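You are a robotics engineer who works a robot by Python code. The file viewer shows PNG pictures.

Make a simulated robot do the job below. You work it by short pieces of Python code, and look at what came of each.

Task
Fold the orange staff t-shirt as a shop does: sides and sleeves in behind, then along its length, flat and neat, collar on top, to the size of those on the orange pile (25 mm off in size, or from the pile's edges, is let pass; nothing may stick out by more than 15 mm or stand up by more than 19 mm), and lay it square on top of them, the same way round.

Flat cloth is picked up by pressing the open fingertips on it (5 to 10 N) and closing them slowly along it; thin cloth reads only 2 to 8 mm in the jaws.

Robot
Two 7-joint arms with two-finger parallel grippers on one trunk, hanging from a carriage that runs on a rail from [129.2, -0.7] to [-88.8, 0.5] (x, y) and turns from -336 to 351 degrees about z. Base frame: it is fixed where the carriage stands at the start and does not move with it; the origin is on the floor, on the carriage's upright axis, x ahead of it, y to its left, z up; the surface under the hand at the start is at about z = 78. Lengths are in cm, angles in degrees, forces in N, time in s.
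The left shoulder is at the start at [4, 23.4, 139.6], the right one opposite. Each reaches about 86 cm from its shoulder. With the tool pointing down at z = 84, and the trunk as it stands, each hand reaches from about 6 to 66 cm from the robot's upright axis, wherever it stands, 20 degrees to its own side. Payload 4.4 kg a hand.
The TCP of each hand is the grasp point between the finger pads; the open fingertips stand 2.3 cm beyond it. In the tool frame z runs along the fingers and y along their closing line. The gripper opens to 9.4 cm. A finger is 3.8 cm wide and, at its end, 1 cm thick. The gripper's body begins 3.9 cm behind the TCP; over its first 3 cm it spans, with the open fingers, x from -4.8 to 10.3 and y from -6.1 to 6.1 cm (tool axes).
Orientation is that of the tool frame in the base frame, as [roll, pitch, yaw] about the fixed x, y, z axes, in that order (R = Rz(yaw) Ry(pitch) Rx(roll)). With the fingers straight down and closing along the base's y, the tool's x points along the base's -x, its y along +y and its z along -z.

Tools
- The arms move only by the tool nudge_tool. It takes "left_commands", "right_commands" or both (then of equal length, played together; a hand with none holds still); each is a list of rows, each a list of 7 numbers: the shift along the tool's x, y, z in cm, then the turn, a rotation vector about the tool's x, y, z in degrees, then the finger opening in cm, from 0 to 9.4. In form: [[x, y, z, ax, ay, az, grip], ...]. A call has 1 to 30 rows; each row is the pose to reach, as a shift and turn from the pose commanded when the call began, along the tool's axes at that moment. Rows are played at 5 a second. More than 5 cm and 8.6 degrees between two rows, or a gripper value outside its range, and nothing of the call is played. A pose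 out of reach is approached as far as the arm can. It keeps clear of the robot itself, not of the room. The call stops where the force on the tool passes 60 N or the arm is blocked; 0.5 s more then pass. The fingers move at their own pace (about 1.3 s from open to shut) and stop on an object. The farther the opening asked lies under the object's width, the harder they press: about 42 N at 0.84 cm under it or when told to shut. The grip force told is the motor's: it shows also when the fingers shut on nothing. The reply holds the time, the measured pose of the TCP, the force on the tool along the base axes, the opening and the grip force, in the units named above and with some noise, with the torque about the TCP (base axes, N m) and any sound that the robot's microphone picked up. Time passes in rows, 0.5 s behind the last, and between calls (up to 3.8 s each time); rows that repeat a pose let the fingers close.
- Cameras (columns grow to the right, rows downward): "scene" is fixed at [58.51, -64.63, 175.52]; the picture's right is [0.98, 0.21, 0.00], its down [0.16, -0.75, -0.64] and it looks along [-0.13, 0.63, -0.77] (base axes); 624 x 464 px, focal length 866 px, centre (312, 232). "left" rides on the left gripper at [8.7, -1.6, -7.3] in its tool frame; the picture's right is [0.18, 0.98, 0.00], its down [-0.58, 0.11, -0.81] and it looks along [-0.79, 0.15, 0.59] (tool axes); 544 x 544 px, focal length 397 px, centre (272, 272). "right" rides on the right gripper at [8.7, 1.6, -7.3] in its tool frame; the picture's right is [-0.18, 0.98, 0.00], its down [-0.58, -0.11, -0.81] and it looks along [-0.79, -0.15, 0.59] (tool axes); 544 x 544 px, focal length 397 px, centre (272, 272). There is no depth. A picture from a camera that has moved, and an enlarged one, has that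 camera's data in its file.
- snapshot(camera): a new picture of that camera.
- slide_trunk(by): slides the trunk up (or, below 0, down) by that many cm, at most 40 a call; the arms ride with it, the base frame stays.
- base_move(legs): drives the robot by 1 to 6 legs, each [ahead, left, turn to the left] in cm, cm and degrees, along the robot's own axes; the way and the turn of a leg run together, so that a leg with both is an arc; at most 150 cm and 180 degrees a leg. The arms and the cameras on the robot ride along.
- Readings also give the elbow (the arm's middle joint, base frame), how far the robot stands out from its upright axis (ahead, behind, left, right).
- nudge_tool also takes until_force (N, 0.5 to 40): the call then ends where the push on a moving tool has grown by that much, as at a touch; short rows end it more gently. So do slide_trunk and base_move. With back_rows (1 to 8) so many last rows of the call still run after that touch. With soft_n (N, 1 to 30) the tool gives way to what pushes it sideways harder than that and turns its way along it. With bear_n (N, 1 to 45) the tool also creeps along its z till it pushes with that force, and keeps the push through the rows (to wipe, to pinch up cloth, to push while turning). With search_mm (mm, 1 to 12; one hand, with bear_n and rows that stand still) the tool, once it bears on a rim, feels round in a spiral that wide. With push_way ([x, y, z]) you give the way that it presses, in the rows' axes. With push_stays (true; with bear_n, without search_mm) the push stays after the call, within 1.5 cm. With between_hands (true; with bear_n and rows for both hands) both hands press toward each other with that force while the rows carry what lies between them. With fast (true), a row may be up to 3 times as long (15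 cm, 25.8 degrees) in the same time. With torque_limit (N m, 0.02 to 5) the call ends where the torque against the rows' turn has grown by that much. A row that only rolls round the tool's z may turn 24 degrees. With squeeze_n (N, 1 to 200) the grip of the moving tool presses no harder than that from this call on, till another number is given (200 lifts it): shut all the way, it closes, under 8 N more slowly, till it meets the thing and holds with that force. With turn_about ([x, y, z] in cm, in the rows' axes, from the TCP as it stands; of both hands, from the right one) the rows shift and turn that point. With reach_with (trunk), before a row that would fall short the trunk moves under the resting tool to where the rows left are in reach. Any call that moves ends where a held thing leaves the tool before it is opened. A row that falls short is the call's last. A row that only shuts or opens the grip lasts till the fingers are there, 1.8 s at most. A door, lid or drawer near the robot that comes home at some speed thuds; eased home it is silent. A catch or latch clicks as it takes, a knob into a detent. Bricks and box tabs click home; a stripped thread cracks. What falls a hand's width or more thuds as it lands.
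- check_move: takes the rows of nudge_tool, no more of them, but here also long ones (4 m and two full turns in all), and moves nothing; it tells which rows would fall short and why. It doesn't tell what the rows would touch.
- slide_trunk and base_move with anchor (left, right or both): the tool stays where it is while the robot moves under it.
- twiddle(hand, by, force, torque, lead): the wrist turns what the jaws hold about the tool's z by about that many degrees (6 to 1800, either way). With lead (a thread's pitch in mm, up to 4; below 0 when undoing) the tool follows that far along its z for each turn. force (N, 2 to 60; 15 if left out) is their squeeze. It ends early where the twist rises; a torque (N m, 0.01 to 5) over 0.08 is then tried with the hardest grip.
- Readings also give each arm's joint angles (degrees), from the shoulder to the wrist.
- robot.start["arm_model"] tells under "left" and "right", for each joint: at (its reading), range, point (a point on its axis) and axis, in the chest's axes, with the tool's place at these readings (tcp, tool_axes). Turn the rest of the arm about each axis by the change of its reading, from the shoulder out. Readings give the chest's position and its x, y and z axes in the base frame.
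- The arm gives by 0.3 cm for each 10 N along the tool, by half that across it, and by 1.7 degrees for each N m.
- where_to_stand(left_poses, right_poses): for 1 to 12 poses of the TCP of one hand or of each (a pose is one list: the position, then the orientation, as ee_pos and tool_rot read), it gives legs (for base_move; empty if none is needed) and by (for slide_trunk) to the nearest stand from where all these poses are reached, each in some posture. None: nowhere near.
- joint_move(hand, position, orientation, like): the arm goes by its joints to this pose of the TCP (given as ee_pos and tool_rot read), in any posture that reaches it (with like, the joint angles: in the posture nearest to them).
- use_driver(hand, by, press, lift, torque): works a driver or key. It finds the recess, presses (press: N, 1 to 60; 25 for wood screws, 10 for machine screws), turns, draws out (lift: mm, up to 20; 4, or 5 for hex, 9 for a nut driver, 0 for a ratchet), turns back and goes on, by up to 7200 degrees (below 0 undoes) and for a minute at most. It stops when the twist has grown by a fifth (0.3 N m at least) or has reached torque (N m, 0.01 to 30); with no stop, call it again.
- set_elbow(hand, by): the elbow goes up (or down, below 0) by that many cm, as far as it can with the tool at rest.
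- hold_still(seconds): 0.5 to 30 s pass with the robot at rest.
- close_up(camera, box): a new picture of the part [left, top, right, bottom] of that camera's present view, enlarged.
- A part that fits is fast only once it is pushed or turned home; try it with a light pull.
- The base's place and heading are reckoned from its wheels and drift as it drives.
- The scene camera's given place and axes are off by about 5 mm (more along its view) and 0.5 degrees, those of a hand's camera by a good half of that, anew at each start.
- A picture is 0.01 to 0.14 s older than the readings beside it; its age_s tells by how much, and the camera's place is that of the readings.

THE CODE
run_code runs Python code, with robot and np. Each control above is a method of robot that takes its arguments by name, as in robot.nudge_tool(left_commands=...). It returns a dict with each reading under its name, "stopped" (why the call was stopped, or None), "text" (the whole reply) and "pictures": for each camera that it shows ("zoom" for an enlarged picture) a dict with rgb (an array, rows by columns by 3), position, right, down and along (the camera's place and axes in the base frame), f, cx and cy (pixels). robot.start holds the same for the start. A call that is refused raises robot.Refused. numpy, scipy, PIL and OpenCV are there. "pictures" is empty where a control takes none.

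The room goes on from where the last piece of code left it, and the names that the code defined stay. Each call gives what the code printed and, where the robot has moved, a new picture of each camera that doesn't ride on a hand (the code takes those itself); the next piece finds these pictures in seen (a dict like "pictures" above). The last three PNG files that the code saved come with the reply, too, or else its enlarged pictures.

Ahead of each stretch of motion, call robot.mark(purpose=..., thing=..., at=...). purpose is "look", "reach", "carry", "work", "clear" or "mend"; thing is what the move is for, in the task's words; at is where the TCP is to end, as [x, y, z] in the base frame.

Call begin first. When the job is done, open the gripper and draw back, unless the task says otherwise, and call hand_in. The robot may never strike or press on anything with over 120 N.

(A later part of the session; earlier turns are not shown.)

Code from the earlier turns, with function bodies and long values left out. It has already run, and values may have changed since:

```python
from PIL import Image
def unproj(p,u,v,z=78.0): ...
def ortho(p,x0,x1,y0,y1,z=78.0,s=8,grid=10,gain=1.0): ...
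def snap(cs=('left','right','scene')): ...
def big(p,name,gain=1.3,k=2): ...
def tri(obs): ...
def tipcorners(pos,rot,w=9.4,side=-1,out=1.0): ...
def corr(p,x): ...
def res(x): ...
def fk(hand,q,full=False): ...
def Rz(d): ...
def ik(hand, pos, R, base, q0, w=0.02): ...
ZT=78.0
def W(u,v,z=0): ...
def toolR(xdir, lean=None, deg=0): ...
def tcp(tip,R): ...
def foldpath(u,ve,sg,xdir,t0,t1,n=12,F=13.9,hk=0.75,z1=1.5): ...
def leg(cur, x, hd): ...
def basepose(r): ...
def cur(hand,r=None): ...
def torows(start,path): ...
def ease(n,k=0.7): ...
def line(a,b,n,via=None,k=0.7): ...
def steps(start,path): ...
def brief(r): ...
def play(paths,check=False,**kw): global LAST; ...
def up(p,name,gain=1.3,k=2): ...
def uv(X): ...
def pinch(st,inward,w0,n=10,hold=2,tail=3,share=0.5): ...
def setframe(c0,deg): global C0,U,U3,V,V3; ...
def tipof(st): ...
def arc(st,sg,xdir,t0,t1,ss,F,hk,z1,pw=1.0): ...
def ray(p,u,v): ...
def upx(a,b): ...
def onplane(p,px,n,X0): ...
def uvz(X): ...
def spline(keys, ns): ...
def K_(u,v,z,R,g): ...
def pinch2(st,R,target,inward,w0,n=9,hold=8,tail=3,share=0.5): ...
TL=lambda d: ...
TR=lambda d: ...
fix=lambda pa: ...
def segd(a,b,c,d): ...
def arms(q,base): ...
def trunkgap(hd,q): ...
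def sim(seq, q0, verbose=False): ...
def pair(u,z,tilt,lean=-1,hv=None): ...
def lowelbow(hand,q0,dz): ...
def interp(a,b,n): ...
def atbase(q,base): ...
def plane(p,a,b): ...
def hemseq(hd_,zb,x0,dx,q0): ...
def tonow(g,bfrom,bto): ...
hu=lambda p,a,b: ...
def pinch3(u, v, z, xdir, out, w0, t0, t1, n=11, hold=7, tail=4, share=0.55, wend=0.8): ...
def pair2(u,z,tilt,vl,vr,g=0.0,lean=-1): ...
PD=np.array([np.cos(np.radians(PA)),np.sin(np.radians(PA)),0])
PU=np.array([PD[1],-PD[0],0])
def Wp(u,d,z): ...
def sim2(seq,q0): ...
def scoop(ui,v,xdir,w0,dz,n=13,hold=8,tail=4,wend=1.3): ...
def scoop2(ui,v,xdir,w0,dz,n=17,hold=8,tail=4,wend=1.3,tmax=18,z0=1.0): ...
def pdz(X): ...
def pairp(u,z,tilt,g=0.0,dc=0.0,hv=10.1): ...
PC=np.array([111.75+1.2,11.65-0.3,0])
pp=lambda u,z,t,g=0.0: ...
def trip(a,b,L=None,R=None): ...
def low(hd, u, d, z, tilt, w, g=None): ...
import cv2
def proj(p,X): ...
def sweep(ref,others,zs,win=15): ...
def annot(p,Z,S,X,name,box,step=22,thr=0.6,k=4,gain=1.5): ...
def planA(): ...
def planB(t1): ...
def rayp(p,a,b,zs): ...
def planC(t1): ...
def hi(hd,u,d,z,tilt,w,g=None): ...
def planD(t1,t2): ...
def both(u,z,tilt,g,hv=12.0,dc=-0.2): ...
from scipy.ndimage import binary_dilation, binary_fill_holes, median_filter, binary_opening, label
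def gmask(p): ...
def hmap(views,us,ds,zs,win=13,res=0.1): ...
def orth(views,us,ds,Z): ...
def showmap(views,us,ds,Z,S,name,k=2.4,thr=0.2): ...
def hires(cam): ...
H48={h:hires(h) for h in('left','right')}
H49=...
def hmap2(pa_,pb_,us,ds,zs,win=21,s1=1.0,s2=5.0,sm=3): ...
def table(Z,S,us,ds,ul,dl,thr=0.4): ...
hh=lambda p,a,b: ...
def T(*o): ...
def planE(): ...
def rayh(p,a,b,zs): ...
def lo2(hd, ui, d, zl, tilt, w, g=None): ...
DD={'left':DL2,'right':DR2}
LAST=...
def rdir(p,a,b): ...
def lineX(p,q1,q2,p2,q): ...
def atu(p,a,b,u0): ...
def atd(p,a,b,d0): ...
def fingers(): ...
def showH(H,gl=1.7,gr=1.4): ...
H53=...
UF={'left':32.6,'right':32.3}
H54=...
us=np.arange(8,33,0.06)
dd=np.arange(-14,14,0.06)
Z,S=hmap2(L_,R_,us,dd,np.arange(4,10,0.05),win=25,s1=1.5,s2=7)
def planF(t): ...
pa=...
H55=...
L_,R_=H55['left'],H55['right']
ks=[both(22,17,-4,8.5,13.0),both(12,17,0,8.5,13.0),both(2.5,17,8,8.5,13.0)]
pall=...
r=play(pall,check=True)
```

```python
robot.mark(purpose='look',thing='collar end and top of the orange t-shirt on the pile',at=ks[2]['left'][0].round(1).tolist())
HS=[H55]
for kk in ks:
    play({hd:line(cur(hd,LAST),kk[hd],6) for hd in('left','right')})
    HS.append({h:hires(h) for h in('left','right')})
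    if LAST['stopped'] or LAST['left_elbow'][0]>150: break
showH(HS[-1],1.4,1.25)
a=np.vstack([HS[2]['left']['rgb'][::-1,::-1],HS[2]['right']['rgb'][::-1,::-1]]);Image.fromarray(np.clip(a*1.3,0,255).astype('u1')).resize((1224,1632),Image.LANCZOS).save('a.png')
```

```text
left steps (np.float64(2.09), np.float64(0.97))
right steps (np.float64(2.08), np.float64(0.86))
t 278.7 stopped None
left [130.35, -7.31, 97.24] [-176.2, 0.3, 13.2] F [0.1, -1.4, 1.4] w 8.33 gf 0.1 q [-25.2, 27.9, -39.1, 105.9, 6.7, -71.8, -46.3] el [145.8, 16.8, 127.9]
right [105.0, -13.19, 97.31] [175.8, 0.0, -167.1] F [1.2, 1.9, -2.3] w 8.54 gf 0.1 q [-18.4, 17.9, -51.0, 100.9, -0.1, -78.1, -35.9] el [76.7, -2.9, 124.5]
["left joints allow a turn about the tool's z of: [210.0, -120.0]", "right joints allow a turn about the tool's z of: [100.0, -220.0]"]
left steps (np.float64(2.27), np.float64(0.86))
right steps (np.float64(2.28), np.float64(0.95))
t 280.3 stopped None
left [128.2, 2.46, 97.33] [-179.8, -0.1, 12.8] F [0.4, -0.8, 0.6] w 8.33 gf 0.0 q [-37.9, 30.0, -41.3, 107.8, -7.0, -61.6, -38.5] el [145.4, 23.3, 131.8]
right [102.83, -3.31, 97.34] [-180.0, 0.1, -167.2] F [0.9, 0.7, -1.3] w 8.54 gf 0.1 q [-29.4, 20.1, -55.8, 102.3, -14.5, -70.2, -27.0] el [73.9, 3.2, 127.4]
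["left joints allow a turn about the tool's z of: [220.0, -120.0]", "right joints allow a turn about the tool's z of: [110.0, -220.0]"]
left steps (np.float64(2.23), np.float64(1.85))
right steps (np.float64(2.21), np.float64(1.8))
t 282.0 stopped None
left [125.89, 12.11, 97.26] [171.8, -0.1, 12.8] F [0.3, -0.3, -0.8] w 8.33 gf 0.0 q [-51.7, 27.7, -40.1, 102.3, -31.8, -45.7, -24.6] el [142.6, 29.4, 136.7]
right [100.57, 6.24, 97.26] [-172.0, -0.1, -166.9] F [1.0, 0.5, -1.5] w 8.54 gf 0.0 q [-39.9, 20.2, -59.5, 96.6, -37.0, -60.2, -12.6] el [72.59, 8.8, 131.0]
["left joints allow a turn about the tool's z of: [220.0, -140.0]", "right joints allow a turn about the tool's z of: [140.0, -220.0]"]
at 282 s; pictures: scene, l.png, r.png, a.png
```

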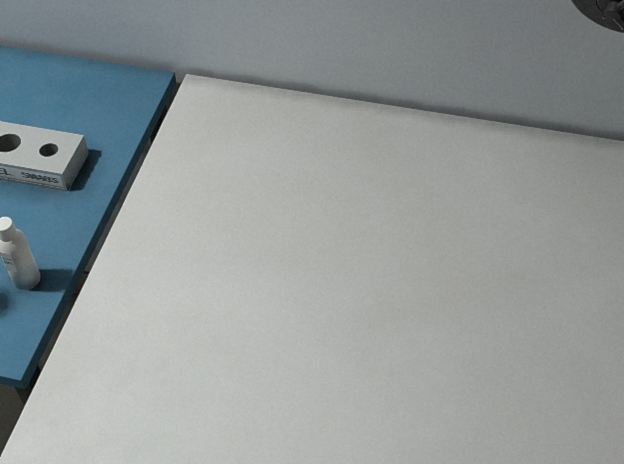

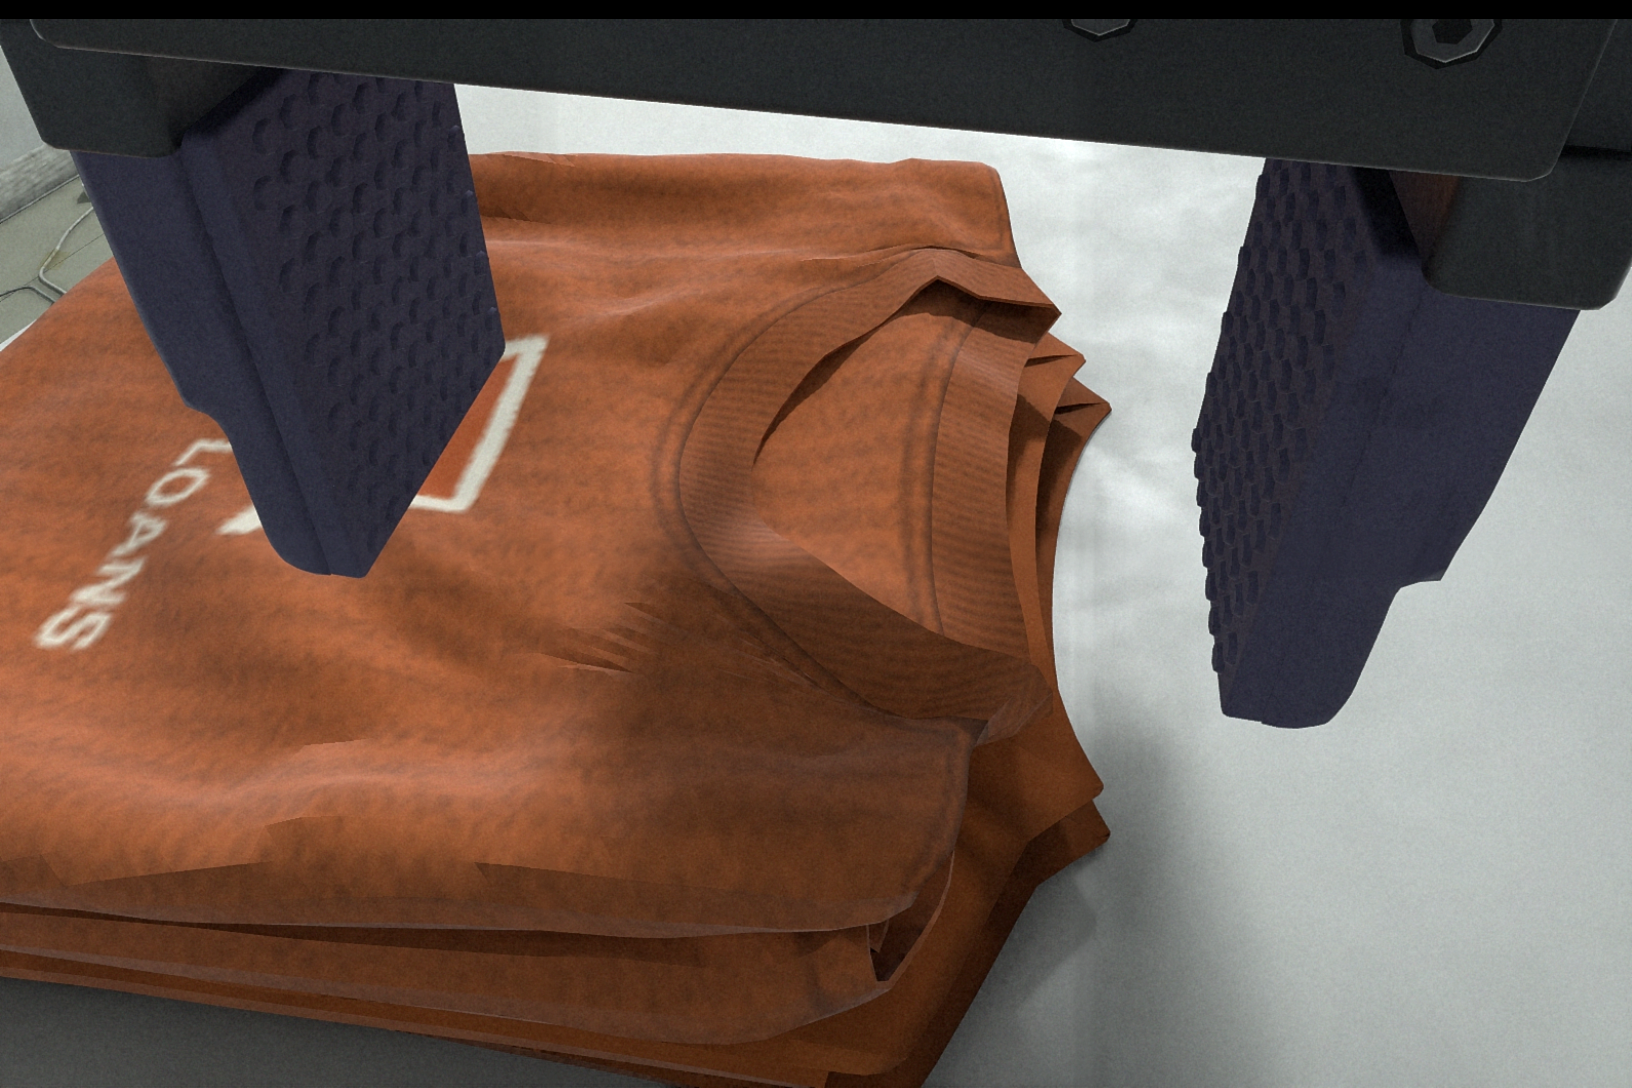

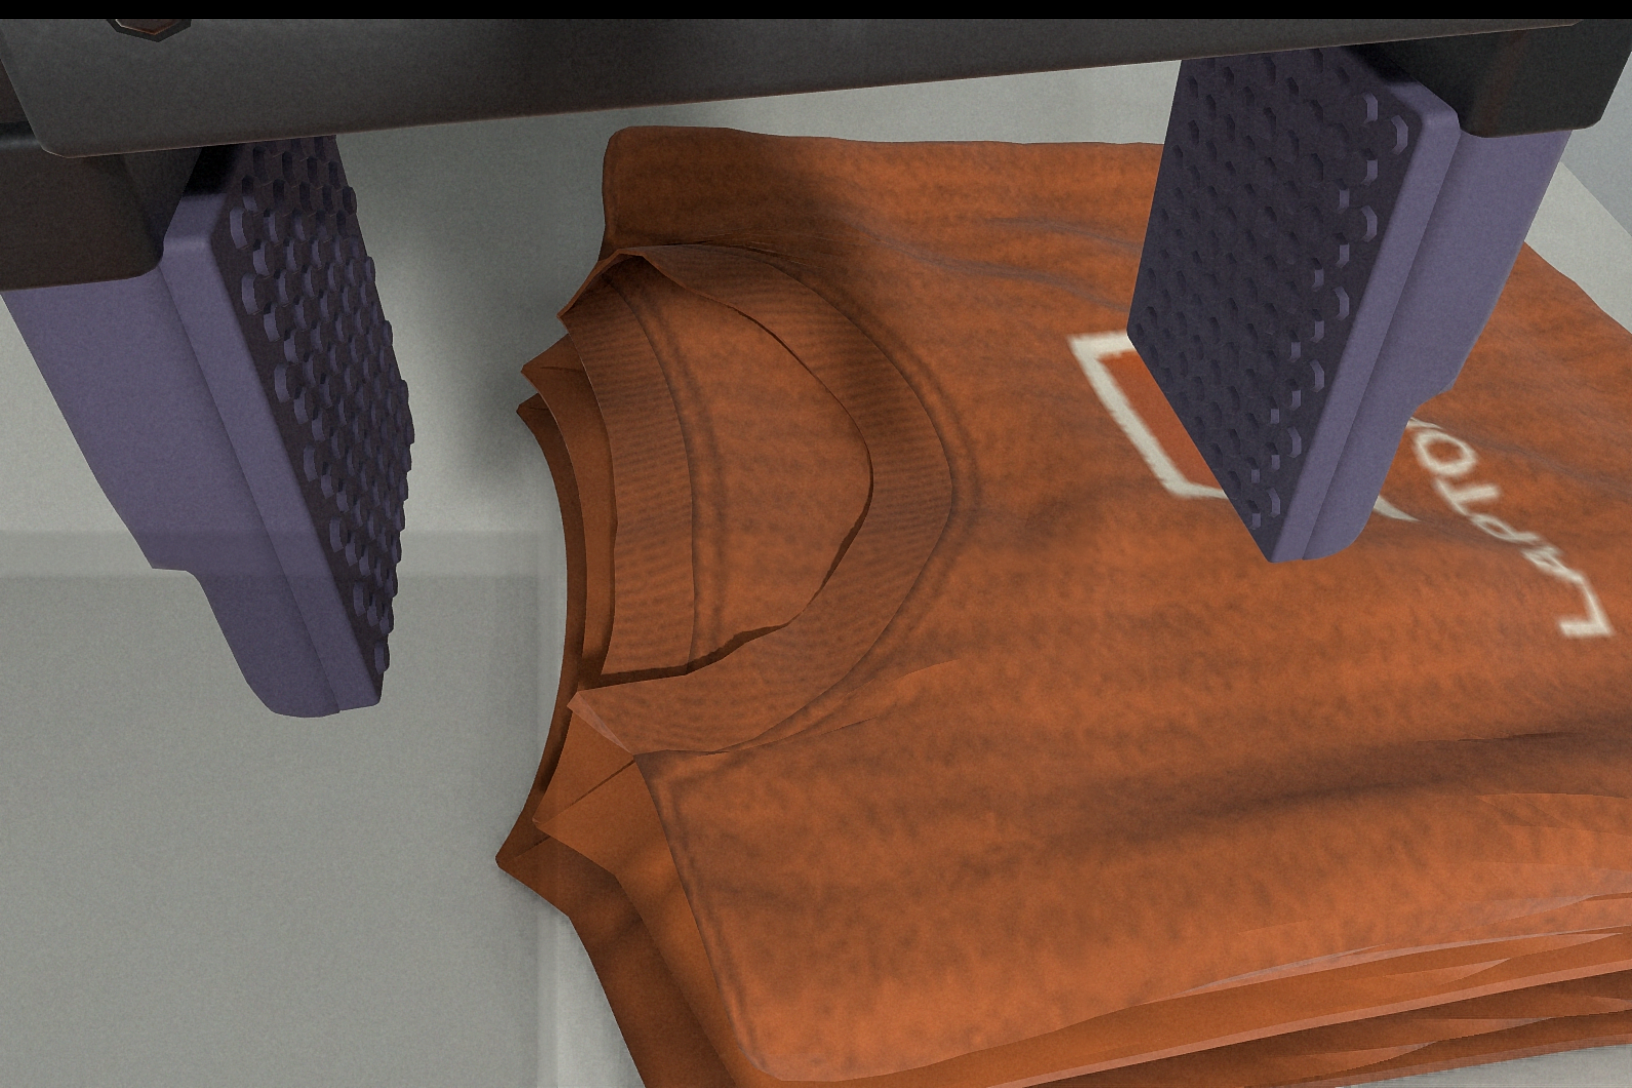

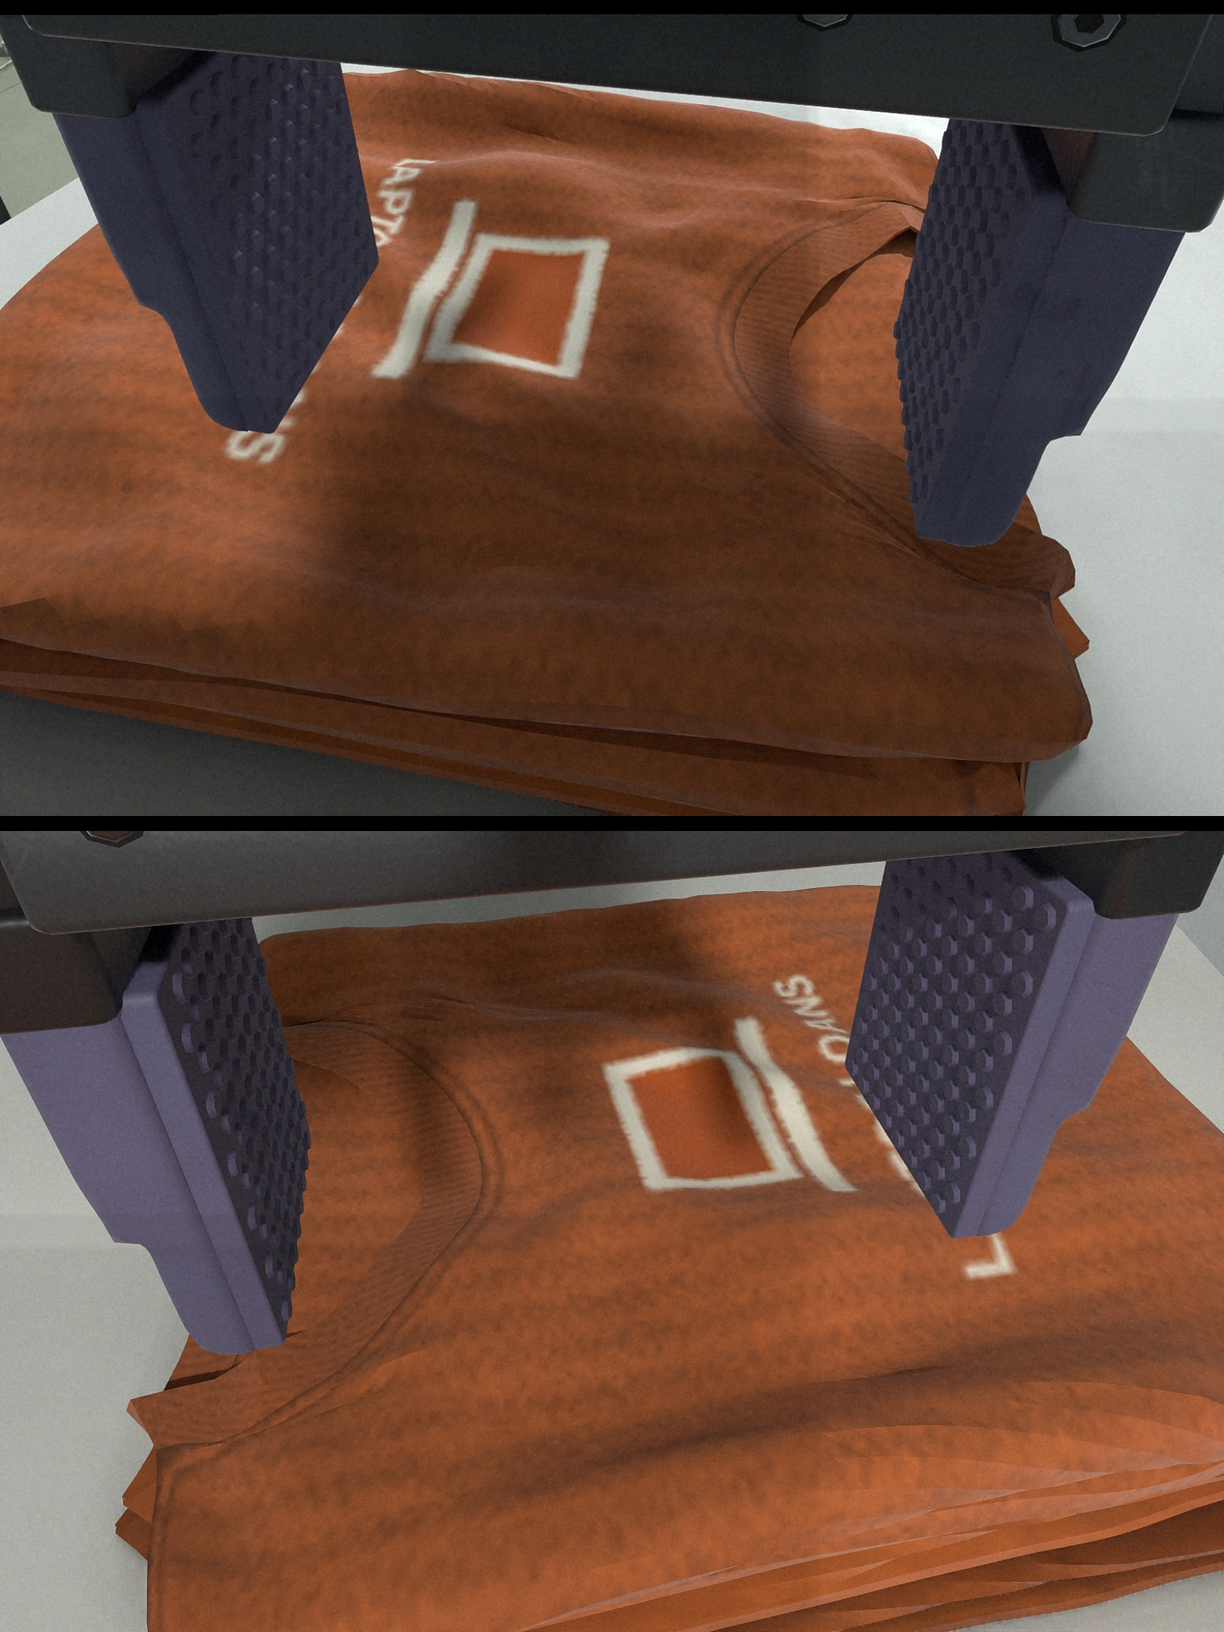

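```python
A,B=HS[3],HS[2];k=4/3
print('my R tip',T((A['left'],1061,313),(A['right'],570,706),(B['right'],127*k,(1409-816)*k)))
print('my L tip',T((A['right'],558,315),(A['left'],1052,695),(B['left'],1075*k,580*k)))
print('pile top R tip',T((A['left'],1085,360),(A['right'],533,823),(B['right'],123*k,(1503-816)*k)))
print('pile top L tip',T((A['right'],521,370),(A['left'],1103,789),(B['left'],1089*k,645*k)))
print('pile low R tip',T((A['left'],1111,408),(A['right'],496,858)))
print('pile low L tip',T((A['right'],517,411),(A['left'],1110,834)))
print('my R neck/shoulder',T((A['left'],1020,268),(A['right'],634,755),(B['right'],157*k,(1448-816)*k)))
print('my L neck/shoulder',T((A['left'],985,725),(B['left'],1050*k,595*k)))
print('my L shoulder corner',T((A['left'],912,905),(B['left'],1088*k,740*k)))
print('my R shoulder corner',T((A['right'],745,1068),(A['left'],995,168)))
print('my L hem corner',T((A['left'],889,983),(B['left'],1024*k,808*k)))
print('L collar peak',T((A['right'],632,250),(A['left'],1030,668)),'R collar peak',T((A['left'],937,277),(A['right'],690,676)))
def hmapN(pairs,us,ds,zs,win=21,s1=1.2,s2=6.0,sm=3):
    U,D=np.meshgrid(us,ds,indexing='ij');B0=PC+U[...,None]*PU+D[...,None]*PD
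    vs={id(p):p for pr in pairs for p in pr}
    G={i:cv2.GaussianBlur(np.log(p['rgb'][...,0].astype(np.float32)+8),(0,0),1.2) for i,p in vs.items()}
    M={}
    for i,p in vs.items():
        m=(~p['mask']).astype(np.float32);m[1060:]=0;M[i]=m
    S=[]
    for z in zs:
        X=B0+np.array([0,0,ZT+z]);F={};V={};N={}
        for i,p in vs.items():
            a,b=proj(p,X);a=(a-.5).astype(np.float32);b=(b-.5).astype(np.float32)
            w=cv2.remap(G[i],a,b,cv2.INTER_LINEAR,borderMode=cv2.BORDER_REPLICATE);v=cv2.remap(M[i],a,b,cv2.INTER_NEAREST,borderValue=0)
            f=np.tanh((cv2.GaussianBlur(w,(0,0),s1)-cv2.GaussianBlur(w,(0,0),s2))/0.03);F[i]=f;V[i]=cv2.blur(v,(win,win))>0.97;N[i]=cv2.blur(f*f,(win,win))
        s=0;n=0
        for p,q in pairs:
            i,j=id(p),id(q);v=V[i]&V[j];s=s+v*cv2.blur(F[i]*F[j],(win,win))/np.sqrt(N[i]*N[j]+1e-9);n=n+v
        S.append(cv2.GaussianBlur((s/(n+0.3)).astype(np.float32),(0,0),sm))
    S=np.array(S);return np.array(zs)[S.argmax(0)],S.max(0)
us=np.arange(-3,37,0.07);ds=np.arange(-16,16,0.07)
pairs=[(HS[i][h],HS[j][h]) for h in('left','right') for i,j in((0,1),(1,2),(2,3),(0,2),(1,3))]
Z,S=hmapN(pairs,us,ds,np.arange(3,9.01,0.06),win=19)
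table(Z,S,us,ds,np.arange(2,35.1,1.5),np.arange(-13.5,13.6,1.5),0.3)
Zm=np.where(S>0.3,Z,np.nan)
import matplotlib
matplotlib.use('Agg');import matplotlib.pyplot as plt
plt.figure(figsize=(9,10));plt.imshow(Zm,extent=[ds[0],ds[-1],us[-1],us[0]],vmin=4,vmax=8,cmap='turbo');plt.colorbar();plt.savefig('a.png',dpi=100);plt.close()
```

```text
my R tip (array([ 0.36, -6.89,  4.49]), [0.18, 0.07, 0.11])
my L tip (array([0.45, 6.22, 4.39]), [0.24, 0.1, 0.2])
pile top R tip (array([-0.33, -7.89,  1.87]), [0.2, 0.12, 0.1])
pile top L tip (array([-0.59,  6.62,  1.95]), [0.28, 0.07, 0.21])
pile low R tip (array([-1.08, -7.56,  0.14]), [0.16, 0.16])
pile low L tip (array([-0.82,  6.69,  0.32]), [0.16, 0.16])
my R neck/shoulder (array([ 1.57, -8.46,  5.01]), [0.2, 0.1, 0.11])
my L neck/shoulder (array([1.75, 7.46, 5.22]), [0.03, 0.03])
my L shoulder corner (array([ 2.49, 12.02,  7.22]), [0.11, 0.11])
my R shoulder corner (array([  2.85, -14.19,   5.14]), [0.0, 0.0])
my L hem corner (array([ 3.1 , 12.28,  4.68]), [0.04, 0.04])
L collar peak (array([1.58, 6.84, 6.32]), [0.72, 0.72]) R collar peak (array([ 3.39, -7.05,  5.56]), [0.73, 0.73])
   u\d -13.5 -12.0 -10.5  -9.0  -7.5  -6.0  -4.5  -3.0  -1.5   0.0   1.5   3.0   4.5   6.0   7.5   9.0  10.5  12.0  13.5
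   2.0     .   6.1     .   5.1   4.2   3.5     .     .     .     .     .     .     .     .   6.3     .   8.4   8.9     .
   3.5   5.8   5.8   5.5   5.5   5.3   4.3   4.4   4.3     .     .     .   4.4     .     .   5.3   6.1   7.1   5.8   6.8
   5.0   5.9   5.9   5.9   5.6   5.5   5.2   4.3   5.0   4.9   4.9   4.8   4.1   6.2   6.9   6.4   6.4   7.2   7.6   6.8
   6.5   5.8   5.9   5.9   5.7   5.4   5.6   5.0   4.9   4.7   4.4   4.6   5.9   6.4   6.2   6.4   6.5   7.2   7.7   7.1
   8.0   6.0   5.9   5.9   5.8   5.8   5.8   5.8   4.9   4.4   4.6   5.6   5.6   6.3   6.2   6.3   6.4   6.8   4.0   6.9
   9.5   6.1   6.1   5.8   5.7   5.9   5.9   5.7   5.3   5.1   5.1   5.4   5.7   6.1   6.2   6.2   6.4   6.8   7.7   7.0
  11.0   6.2   6.4   5.6   5.6   5.8   5.9   5.8   5.3   5.2   5.3   5.6   5.8   6.1   6.0   5.8   5.8   6.7   6.8   6.7
  12.5   6.4   6.5   5.6   5.6   5.7   5.8   6.1   5.6   5.7   5.8   5.8   6.1   6.1   8.0   4.2   5.6   6.5   3.4   6.7
  14.0   6.4   6.5   5.6   5.6   5.7   5.6   6.2   6.1   5.9   5.8   5.7   5.8   6.1   5.0   5.8   5.8   6.7   4.5   4.8
  15.5   6.7   6.7   5.6   5.6   6.0   6.2   6.3   6.1   5.9   5.7   5.6   5.7   4.6   4.7   6.0   5.9   6.2   6.8   6.8
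  17.0   6.9   8.0   5.6   5.8   6.4   6.7   6.4   5.9   6.2   8.2   5.0   5.8   6.1   5.5   6.1   5.6   5.8   6.6   6.7
  18.5   7.0   7.3   5.9   5.9   6.7   6.9   6.2   5.6   5.0   5.0   5.3   6.1   7.4   6.1   5.9   5.6   6.3   7.7   6.8
  20.0   7.2   7.3   6.1   5.9   6.7   6.8   6.1   5.6   5.6   5.8   6.1   5.8   6.0   6.1   5.6   6.5   6.3   7.6   6.8
  21.5   7.1   7.6   5.8   5.8   6.3   6.7   6.1   5.6   5.7   6.0   5.9   5.8   6.1   5.8   5.3   5.5   6.4   7.2   6.8
  23.0   7.1   7.6   5.8   5.6   6.2   6.2   5.8   5.7     .     .   5.8   5.8   5.9   5.6   5.4   9.0   6.9   7.5   6.7
  24.5   7.2   8.2   5.9   5.6   5.8   6.1   5.8   5.6   6.1   5.8   5.6   5.6   5.4   5.4   5.8   6.2   6.7   6.8   6.7
  26.0   3.0   6.8   5.9   5.8   3.0   6.1   6.1   6.1   6.0   5.5   5.5   5.5   5.5   5.9   6.1   6.2   6.4   6.6   6.7
  27.5   6.8   6.4   5.9   5.8   5.9   6.4   6.3   6.1   5.8   5.6   5.5   6.2   5.0   6.4   6.4   6.1   8.1   7.3   6.5
  29.0   6.6   6.3   5.8   5.9   6.2   6.4   6.4   5.9   7.5   6.9   7.3   7.4   6.5   6.3   6.2   5.9   6.1   6.1   6.3
  30.5   6.3   6.2   5.9   5.6   6.2   6.3   6.2   5.9   6.9   5.9   6.9   7.3   6.4   6.1   5.8   5.6   5.9   6.2   8.9
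  32.0   6.0   6.4   5.9   5.7   4.7   5.7   6.2   5.9   3.4   3.1   4.0   5.8   5.9   6.3   6.1   6.0   6.1   5.9   6.5
  33.5   7.7   4.3   3.2   3.0   3.0   5.6   4.1   5.5   7.4     .   5.7   5.2   3.1   6.3   6.3   6.3   6.2   6.3     .
  35.0     .   5.0   5.3   5.3   4.9     .     .     .   5.4   5.5   5.5     .     .     .   5.2     .   8.5     .     .
Traceback (most recent call last):
  File "code99", line 38, in <module>
    import matplotlib
ModuleNotFoundError: No module named 'matplotlib'
at 282 s; pictures: none, as the robot has not moved
```

```python
def colormap(Z,S,us,ds,name,thr=0.3,k=2):
    from PIL import ImageDraw
    Zf=median_filter(Z,11)
    c=cv2.applyColorMap(np.clip((Zf-4)/4*255,0,255).astype('u1'),cv2.COLORMAP_TURBO)[...,::-1].copy();c[S<thr]=40
    im=Image.fromarray(c).resize((len(ds)*k,len(us)*k),Image.NEAREST);dr=ImageDraw.Draw(im)
    for u_ in range(0,37,2):
        i=np.abs(us-u_).argmin();dr.text((0,i*k-5),str(u_),fill=(255,255,255))
        for d in np.arange(-13.5,13.6,1.5):
            j=np.abs(ds-d).argmin()
            if u_==0: dr.text((j*k-8,0),'%.1f'%d,fill=(255,255,255))
            if S[i,j]>thr: dr.text((j*k-8,i*k-5),'%.1f'%Zf[i,j],fill=(0,0,0))
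    im.save(name)
    m=(S>thr)&(np.abs(ds)[None,:]<13.3)&(us[:,None]>3)&(us[:,None]<34)
    print('percentiles 10/50/90/97',np.percentile(Zf[m],[10,50,90,97]))
colormap(Z,S,us,ds,'a.png')
a=np.vstack([HS[1]['left']['rgb'][::-1,::-1],HS[1]['right']['rgb'][::-1,::-1]]);Image.fromarray(np.clip(a*1.4,0,255).astype('u1')).resize((1224,1632),Image.LANCZOS).save('l.png')
```

```text
percentiles 10/50/90/97 [5.1  5.94 6.84 7.38]
at 282 s; pictures: a.png, l.png
```

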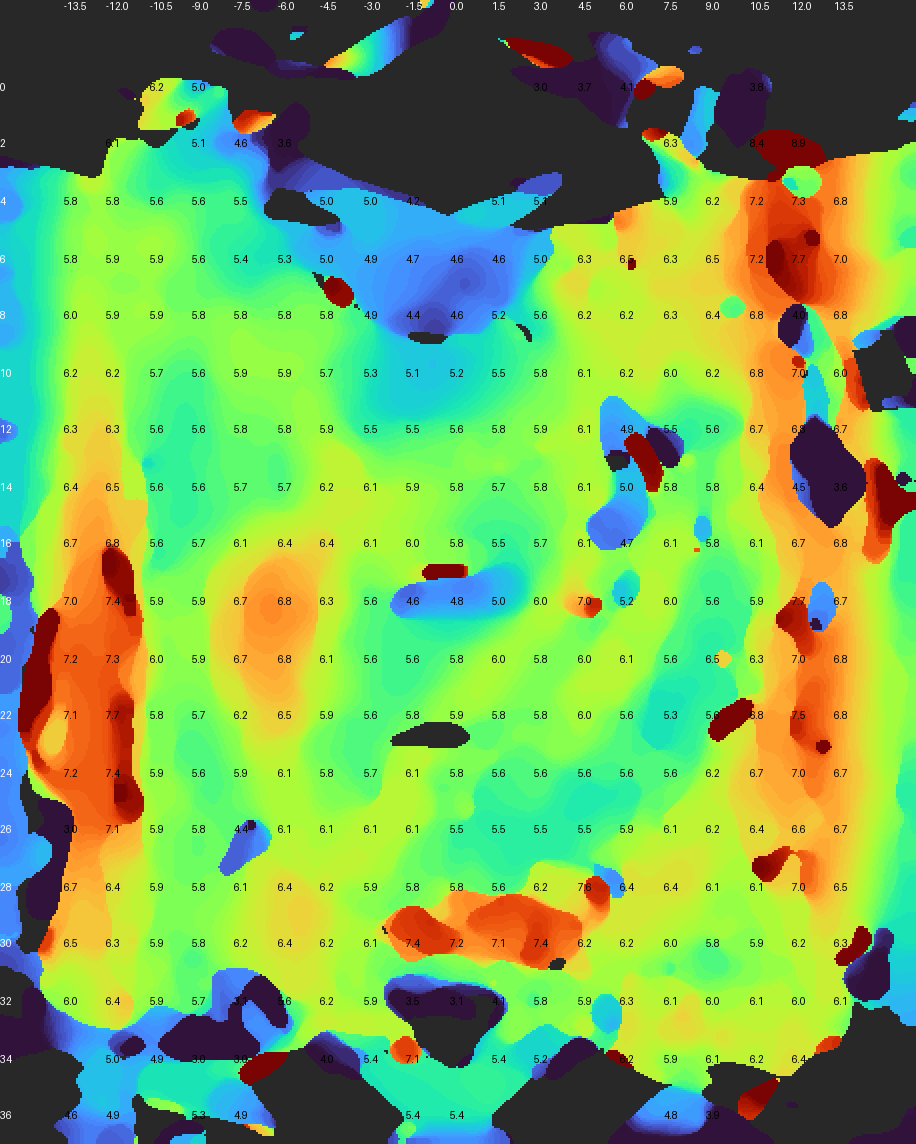

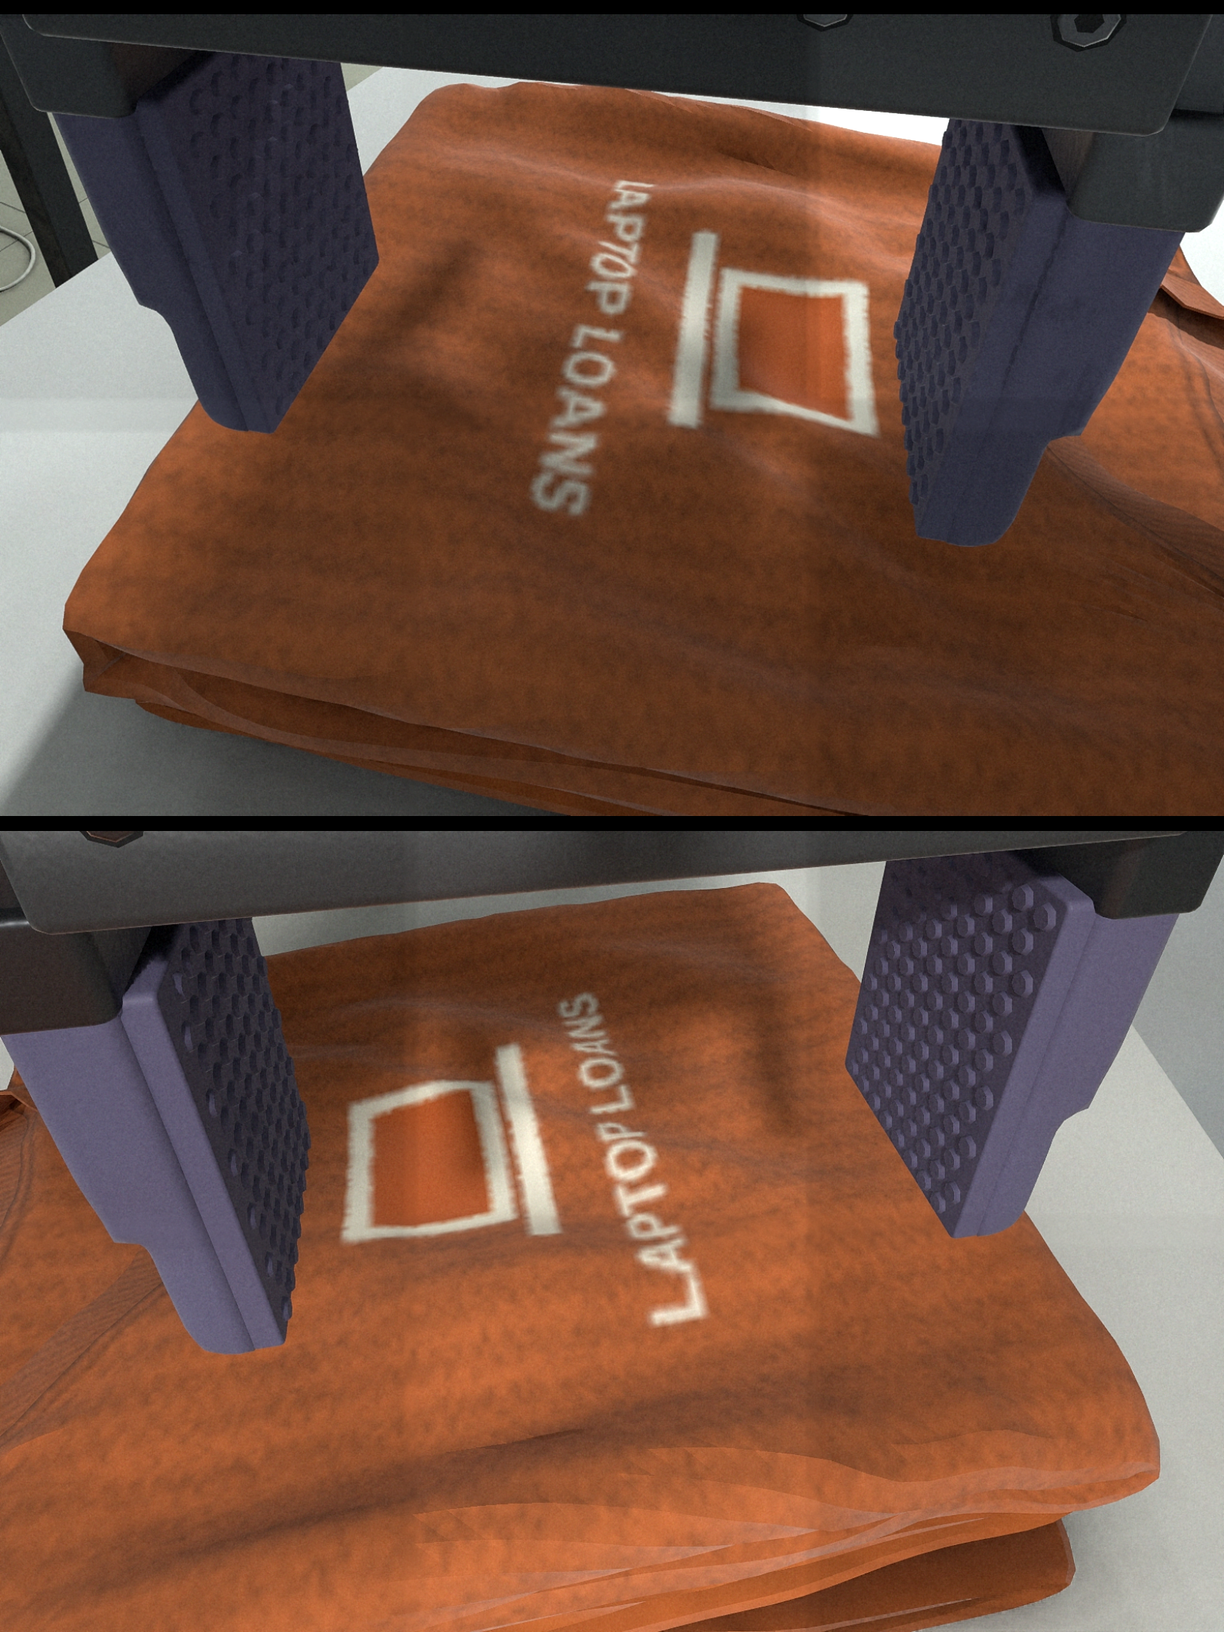

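```python
print('streak',T((H55['left'],940,395),(H55['right'],683,470)),T((H55['left'],865,535),(H55['right'],695,300)))
def ps(hd,u,d,z,w=2.6,tilt=0):
    R=toolR((1 if hd=='left' else -1)*PD,-PU,tilt);return (tcp(Wp(u,d,z),R),R,w)
DP={'left':11.6,'right':-12.5}
U1={'left':5.8,'right':23.5}
pa={hd:spline([cur(hd,LAST),ps(hd,U1[hd],DP[hd],9.0),ps(hd,U1[hd],DP[hd],4.4),ps(hd,U1[hd],DP[hd],4.4),ps(hd,U1[hd],DP[hd],10.5)],[11,6,2,6]) for hd in('left','right')}
r=play(pa,check=True)
if 'every row' in r['text']:
    robot.mark(purpose='work',thing='side folds of the orange t-shirt, patted flat',at=ps('left',U1['left'],DP['left'],4.4)[0].round(1).tolist())
    play(pa)
    H59={h:hires(h) for h in('left','right')};showH(H59,1.5,1.25)
```

```text
streak (array([28.78, -1.49,  5.62]), [0.2, 0.2]) (array([29.87,  4.06,  6.19]), [0.29, 0.29])
left steps (np.float64(1.47), np.float64(1.12))
right steps (np.float64(3.03), np.float64(1.09))
every row is in reach
left steps (np.float64(1.47), np.float64(1.12))
right steps (np.float64(3.03), np.float64(1.09))
t 287.3 stopped None
left [125.65, 8.34, 90.79] [179.9, 0.1, 13.0] F [0.5, -1.6, -0.6] w 2.6 gf 0.2 q [-38.5, 24.4, -43.7, 90.7, -15.2, -48.2, -32.7] el [141.8, 23.8, 130.9]
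right [106.09, -14.34, 90.73] [179.9, -0.1, -166.9] F [0.5, 1.9, -1.0] w 2.57 gf 0.1 q [-14.6, 14.0, -52.4, 84.9, -3.5, -65.2, -34.2] el [79.7, -4.4, 123.5]
["left joints allow a turn about the tool's z of: [220.0, -120.0]", "right joints allow a turn about the tool's z of: [100.0, -210.0]"]
at 287 s; pictures: scene, l.png, r.png
```

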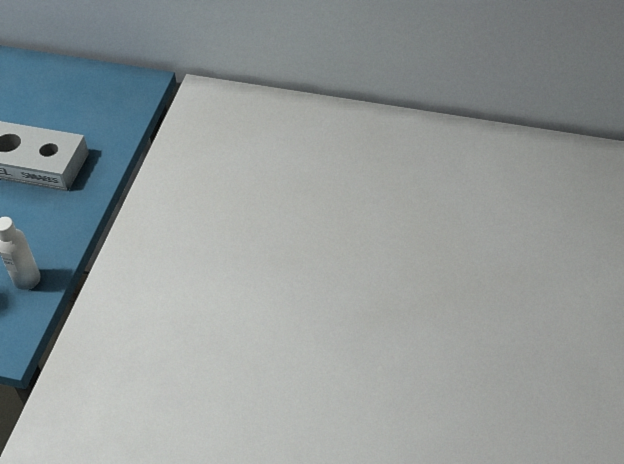

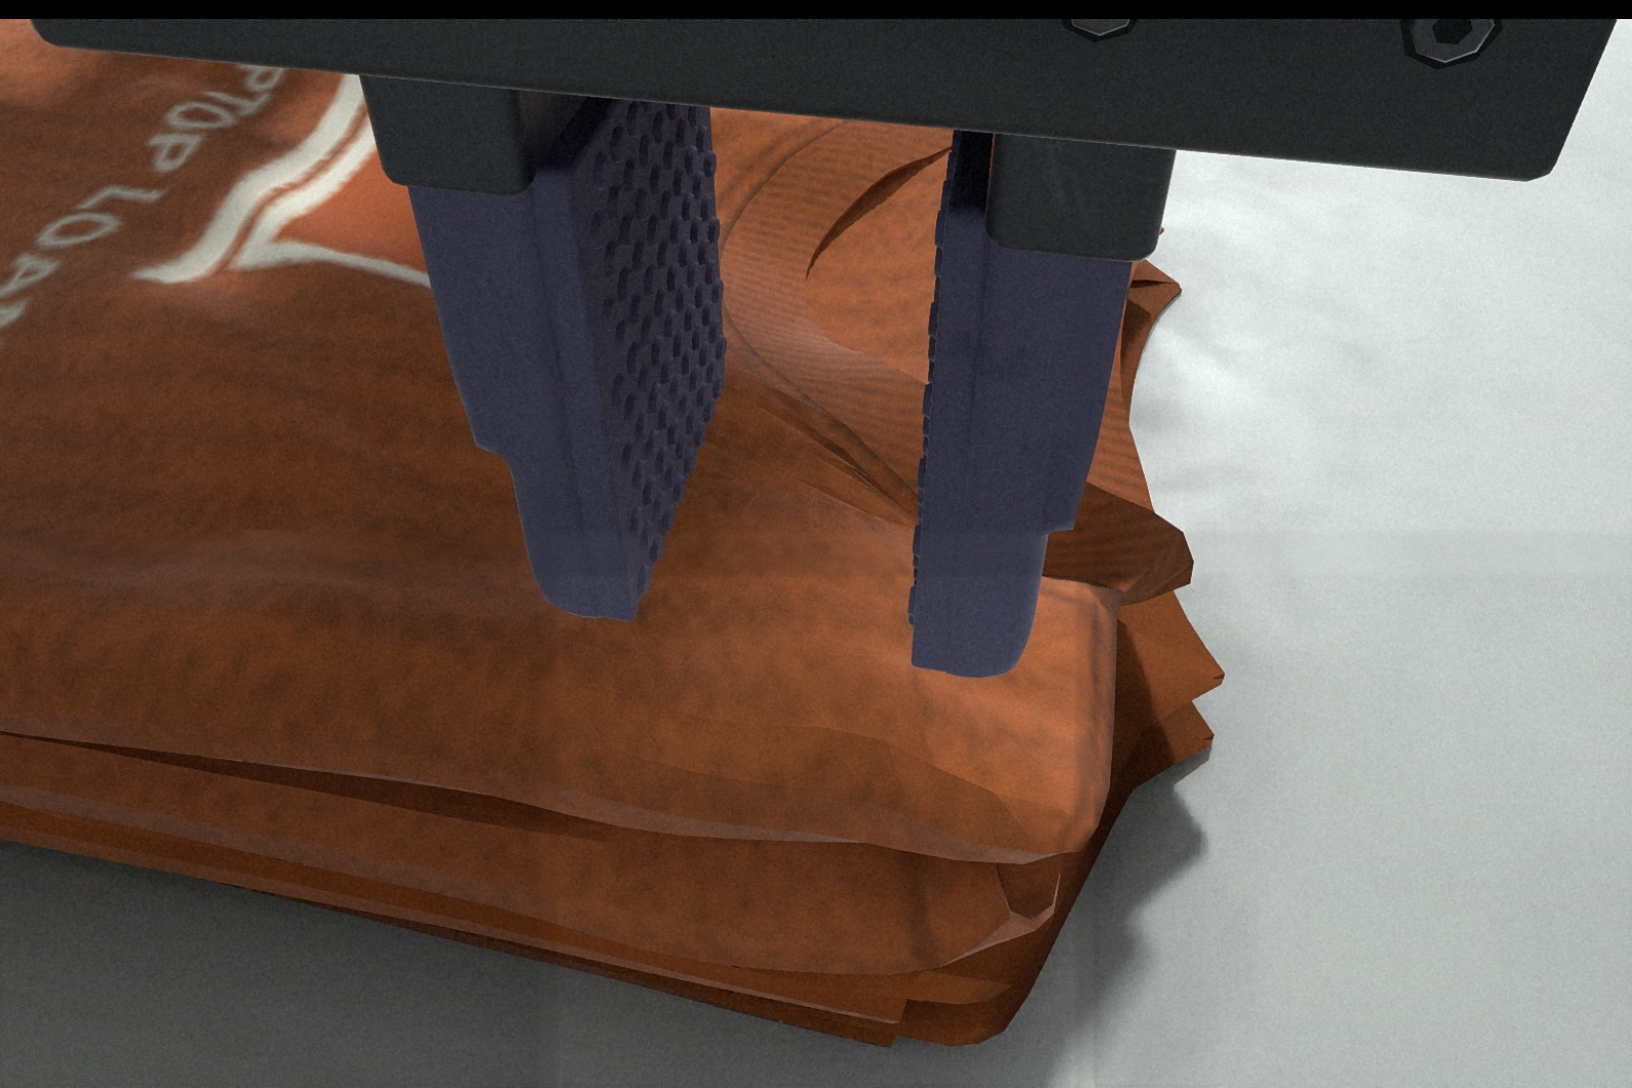

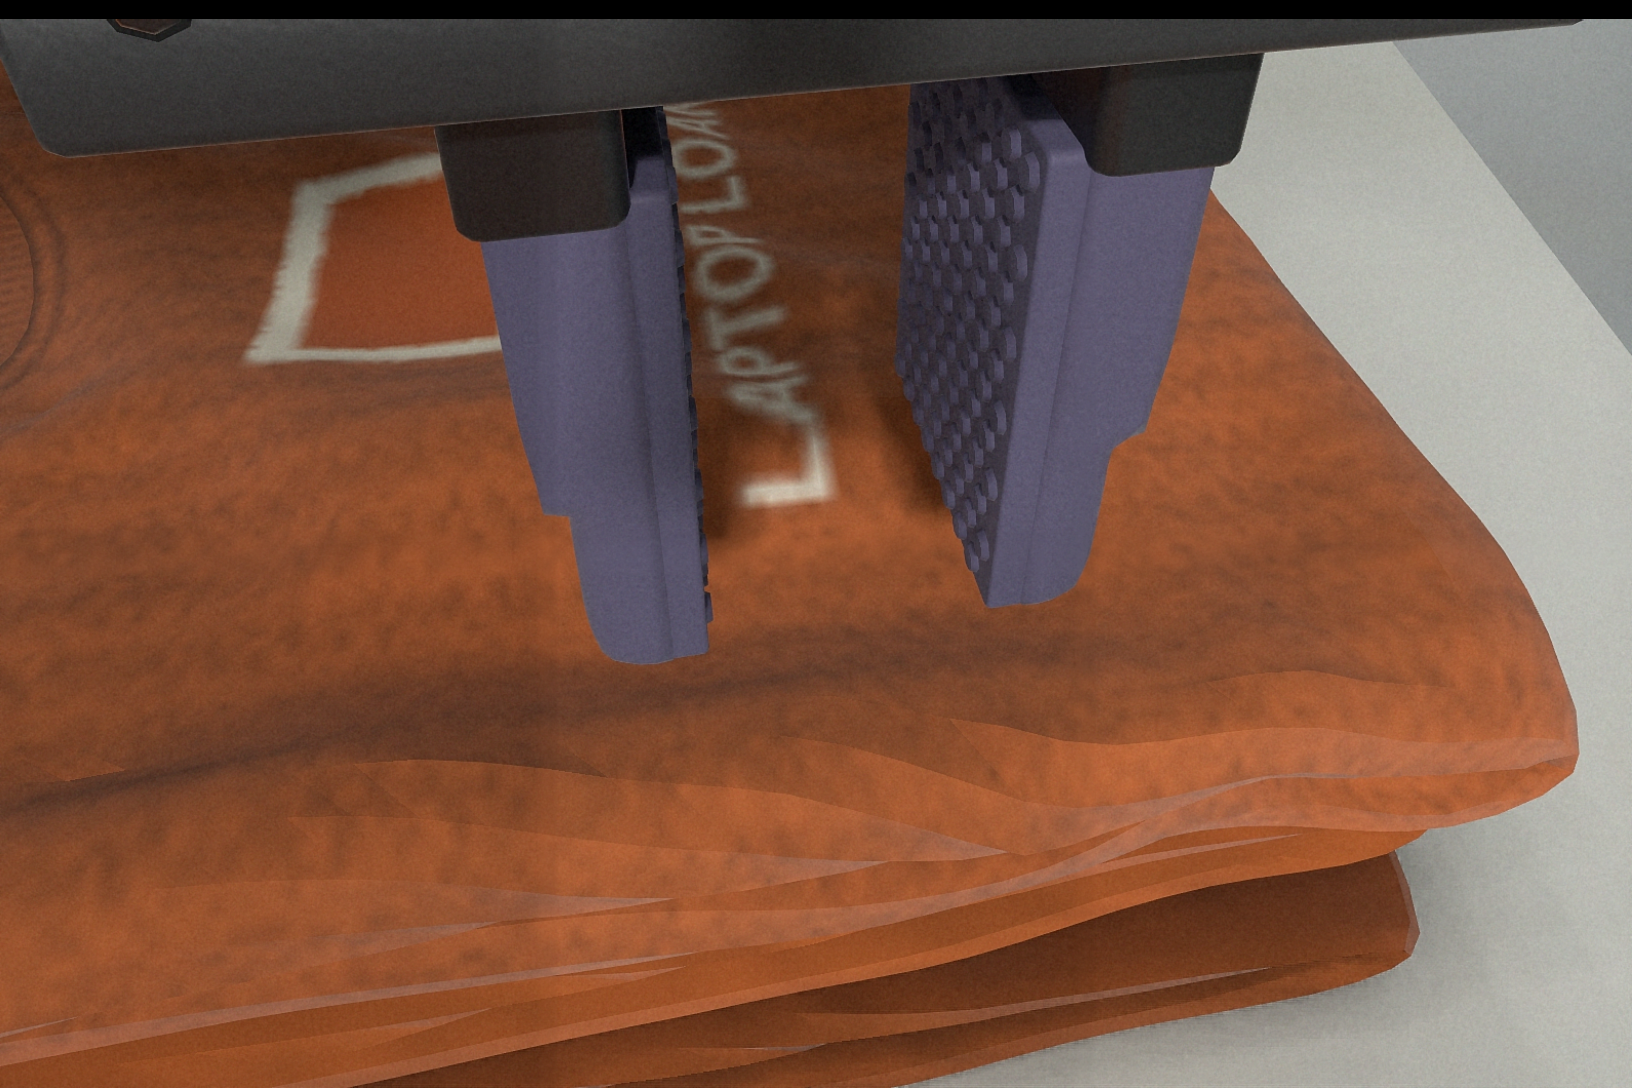

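```python
U2={'left':11.5,'right':18.0}
pa={hd:line(cur(hd,LAST),ps(hd,U2[hd],DP[hd],10.5),5) for hd in('left','right')}
play(pa)
H60={h:hires(h) for h in('left','right')};showH(H60,1.5,1.25)
def side(h,Ha,Hb,ur,extra=()):
    us=np.arange(ur[0]-2,ur[1]+2,0.05);dd=np.arange(5,15.5,0.05) if h=='left' else np.arange(-16,-4,0.05)
    Z,S=hmapN([(Ha[h],Hb[h])]+[(a[h],b[h]) for a,b in extra],us,dd,np.arange(3,9,0.05),win=19)
    print(h);table(median_filter(Z,7),S,us,dd,np.arange(ur[0],ur[1]+.1,1.5),np.arange(6,14.1,1.0) if h=='left' else np.arange(-14.5,-5,1.0),0.35)
side('left',H59,H60,(2,18));side('right',H59,H60,(12,30))
```

```text
left steps (np.float64(1.58), np.float64(0.04))
right steps (np.float64(1.52), np.float64(0.05))
t 288.8 stopped None
left [126.76, 2.79, 90.78] [179.9, -0.4, 13.0] F [0.4, 0.2, 0.2] w 2.6 gf 0.2 q [-32.8, 24.5, -43.8, 92.2, -9.2, -53.2, -36.6] el [142.6, 20.9, 129.1]
right [104.85, -9.03, 90.79] [-180.0, 0.4, -166.9] F [1.6, 2.8, 0.9] w 2.57 gf 0.1 q [-20.0, 15.2, -54.0, 86.7, -8.2, -62.8, -30.5] el [78.2, -1.3, 124.5]
["left joints allow a turn about the tool's z of: [220.0, -110.0]", "right joints allow a turn about the tool's z of: [100.0, -220.0]"]
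left
   u\d   6.0   7.0   8.0   9.0  10.0  11.0  12.0  13.0  14.0
   2.0   3.3   4.5     .     .     .     .     .     .     .
   3.5     .     .     .     .     .   5.7   3.8     .     .
   5.0     .     .     .     .     .     .   4.0   3.9     .
   6.5   5.9   5.8   4.9   6.1   6.3   6.3   5.8   3.8   6.3
   8.0     .     .   5.8   5.9   5.8   6.0   3.6   3.7   5.4
   9.5     .     .     .     .   4.3     .   3.2   3.9   5.6
  11.0     .     .     .     .   4.6   6.3   3.2   4.0   5.9
  12.5     .     .   5.2   5.4   5.8   6.4   3.2   4.2   5.9
  14.0   3.5   3.6   3.8   4.3   5.0     .   6.5   4.3   5.9
  15.5     .     .     .     .     .   4.5   6.4   4.4   4.5
  17.0     .     .     .     .   5.5   6.0   4.0   3.0     .
right
   u\d -14.5 -13.5 -12.5 -11.5 -10.5  -9.5  -8.5  -7.5  -6.5  -5.5
  12.0     .     .     .     .     .     .     .   3.5   4.0   5.8
  13.5     .     .     .   4.7   4.6   5.9   5.8   5.8   5.7   3.9
  15.0     .   6.6   6.7   5.9   4.3   3.0     .     .     .     .
  16.5   6.0   6.7   6.8   5.7   4.4   3.0     .     .     .     .
  18.0   5.0   6.8   6.9   6.4   5.9   5.8   7.5   8.9   8.4   7.7
  19.5   4.2   6.7   6.9   6.4   5.7   5.8   5.6   4.7     .     .
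  21.0   3.9   6.5   6.6   5.7   4.4     .     .     .     .     .
  22.5   4.4   6.6   6.5   5.7   4.2   3.0     .     .     .     .
  24.0   3.1   6.6   6.5   6.1   5.6   3.0     .     .     .     .
  25.5   3.0   6.4   6.5   5.9   5.5   5.3   3.8   3.6     .     .
  27.0   3.0   6.5   6.4   5.6   3.9   3.0     .     .     .     .
  28.5   3.5   3.9   6.3   5.9   4.1     .     .     .     .     .
  30.0     .     .   3.7   6.0   6.0   6.0     .     .     .     .
at 289 s; pictures: scene, l.png, r.png
```

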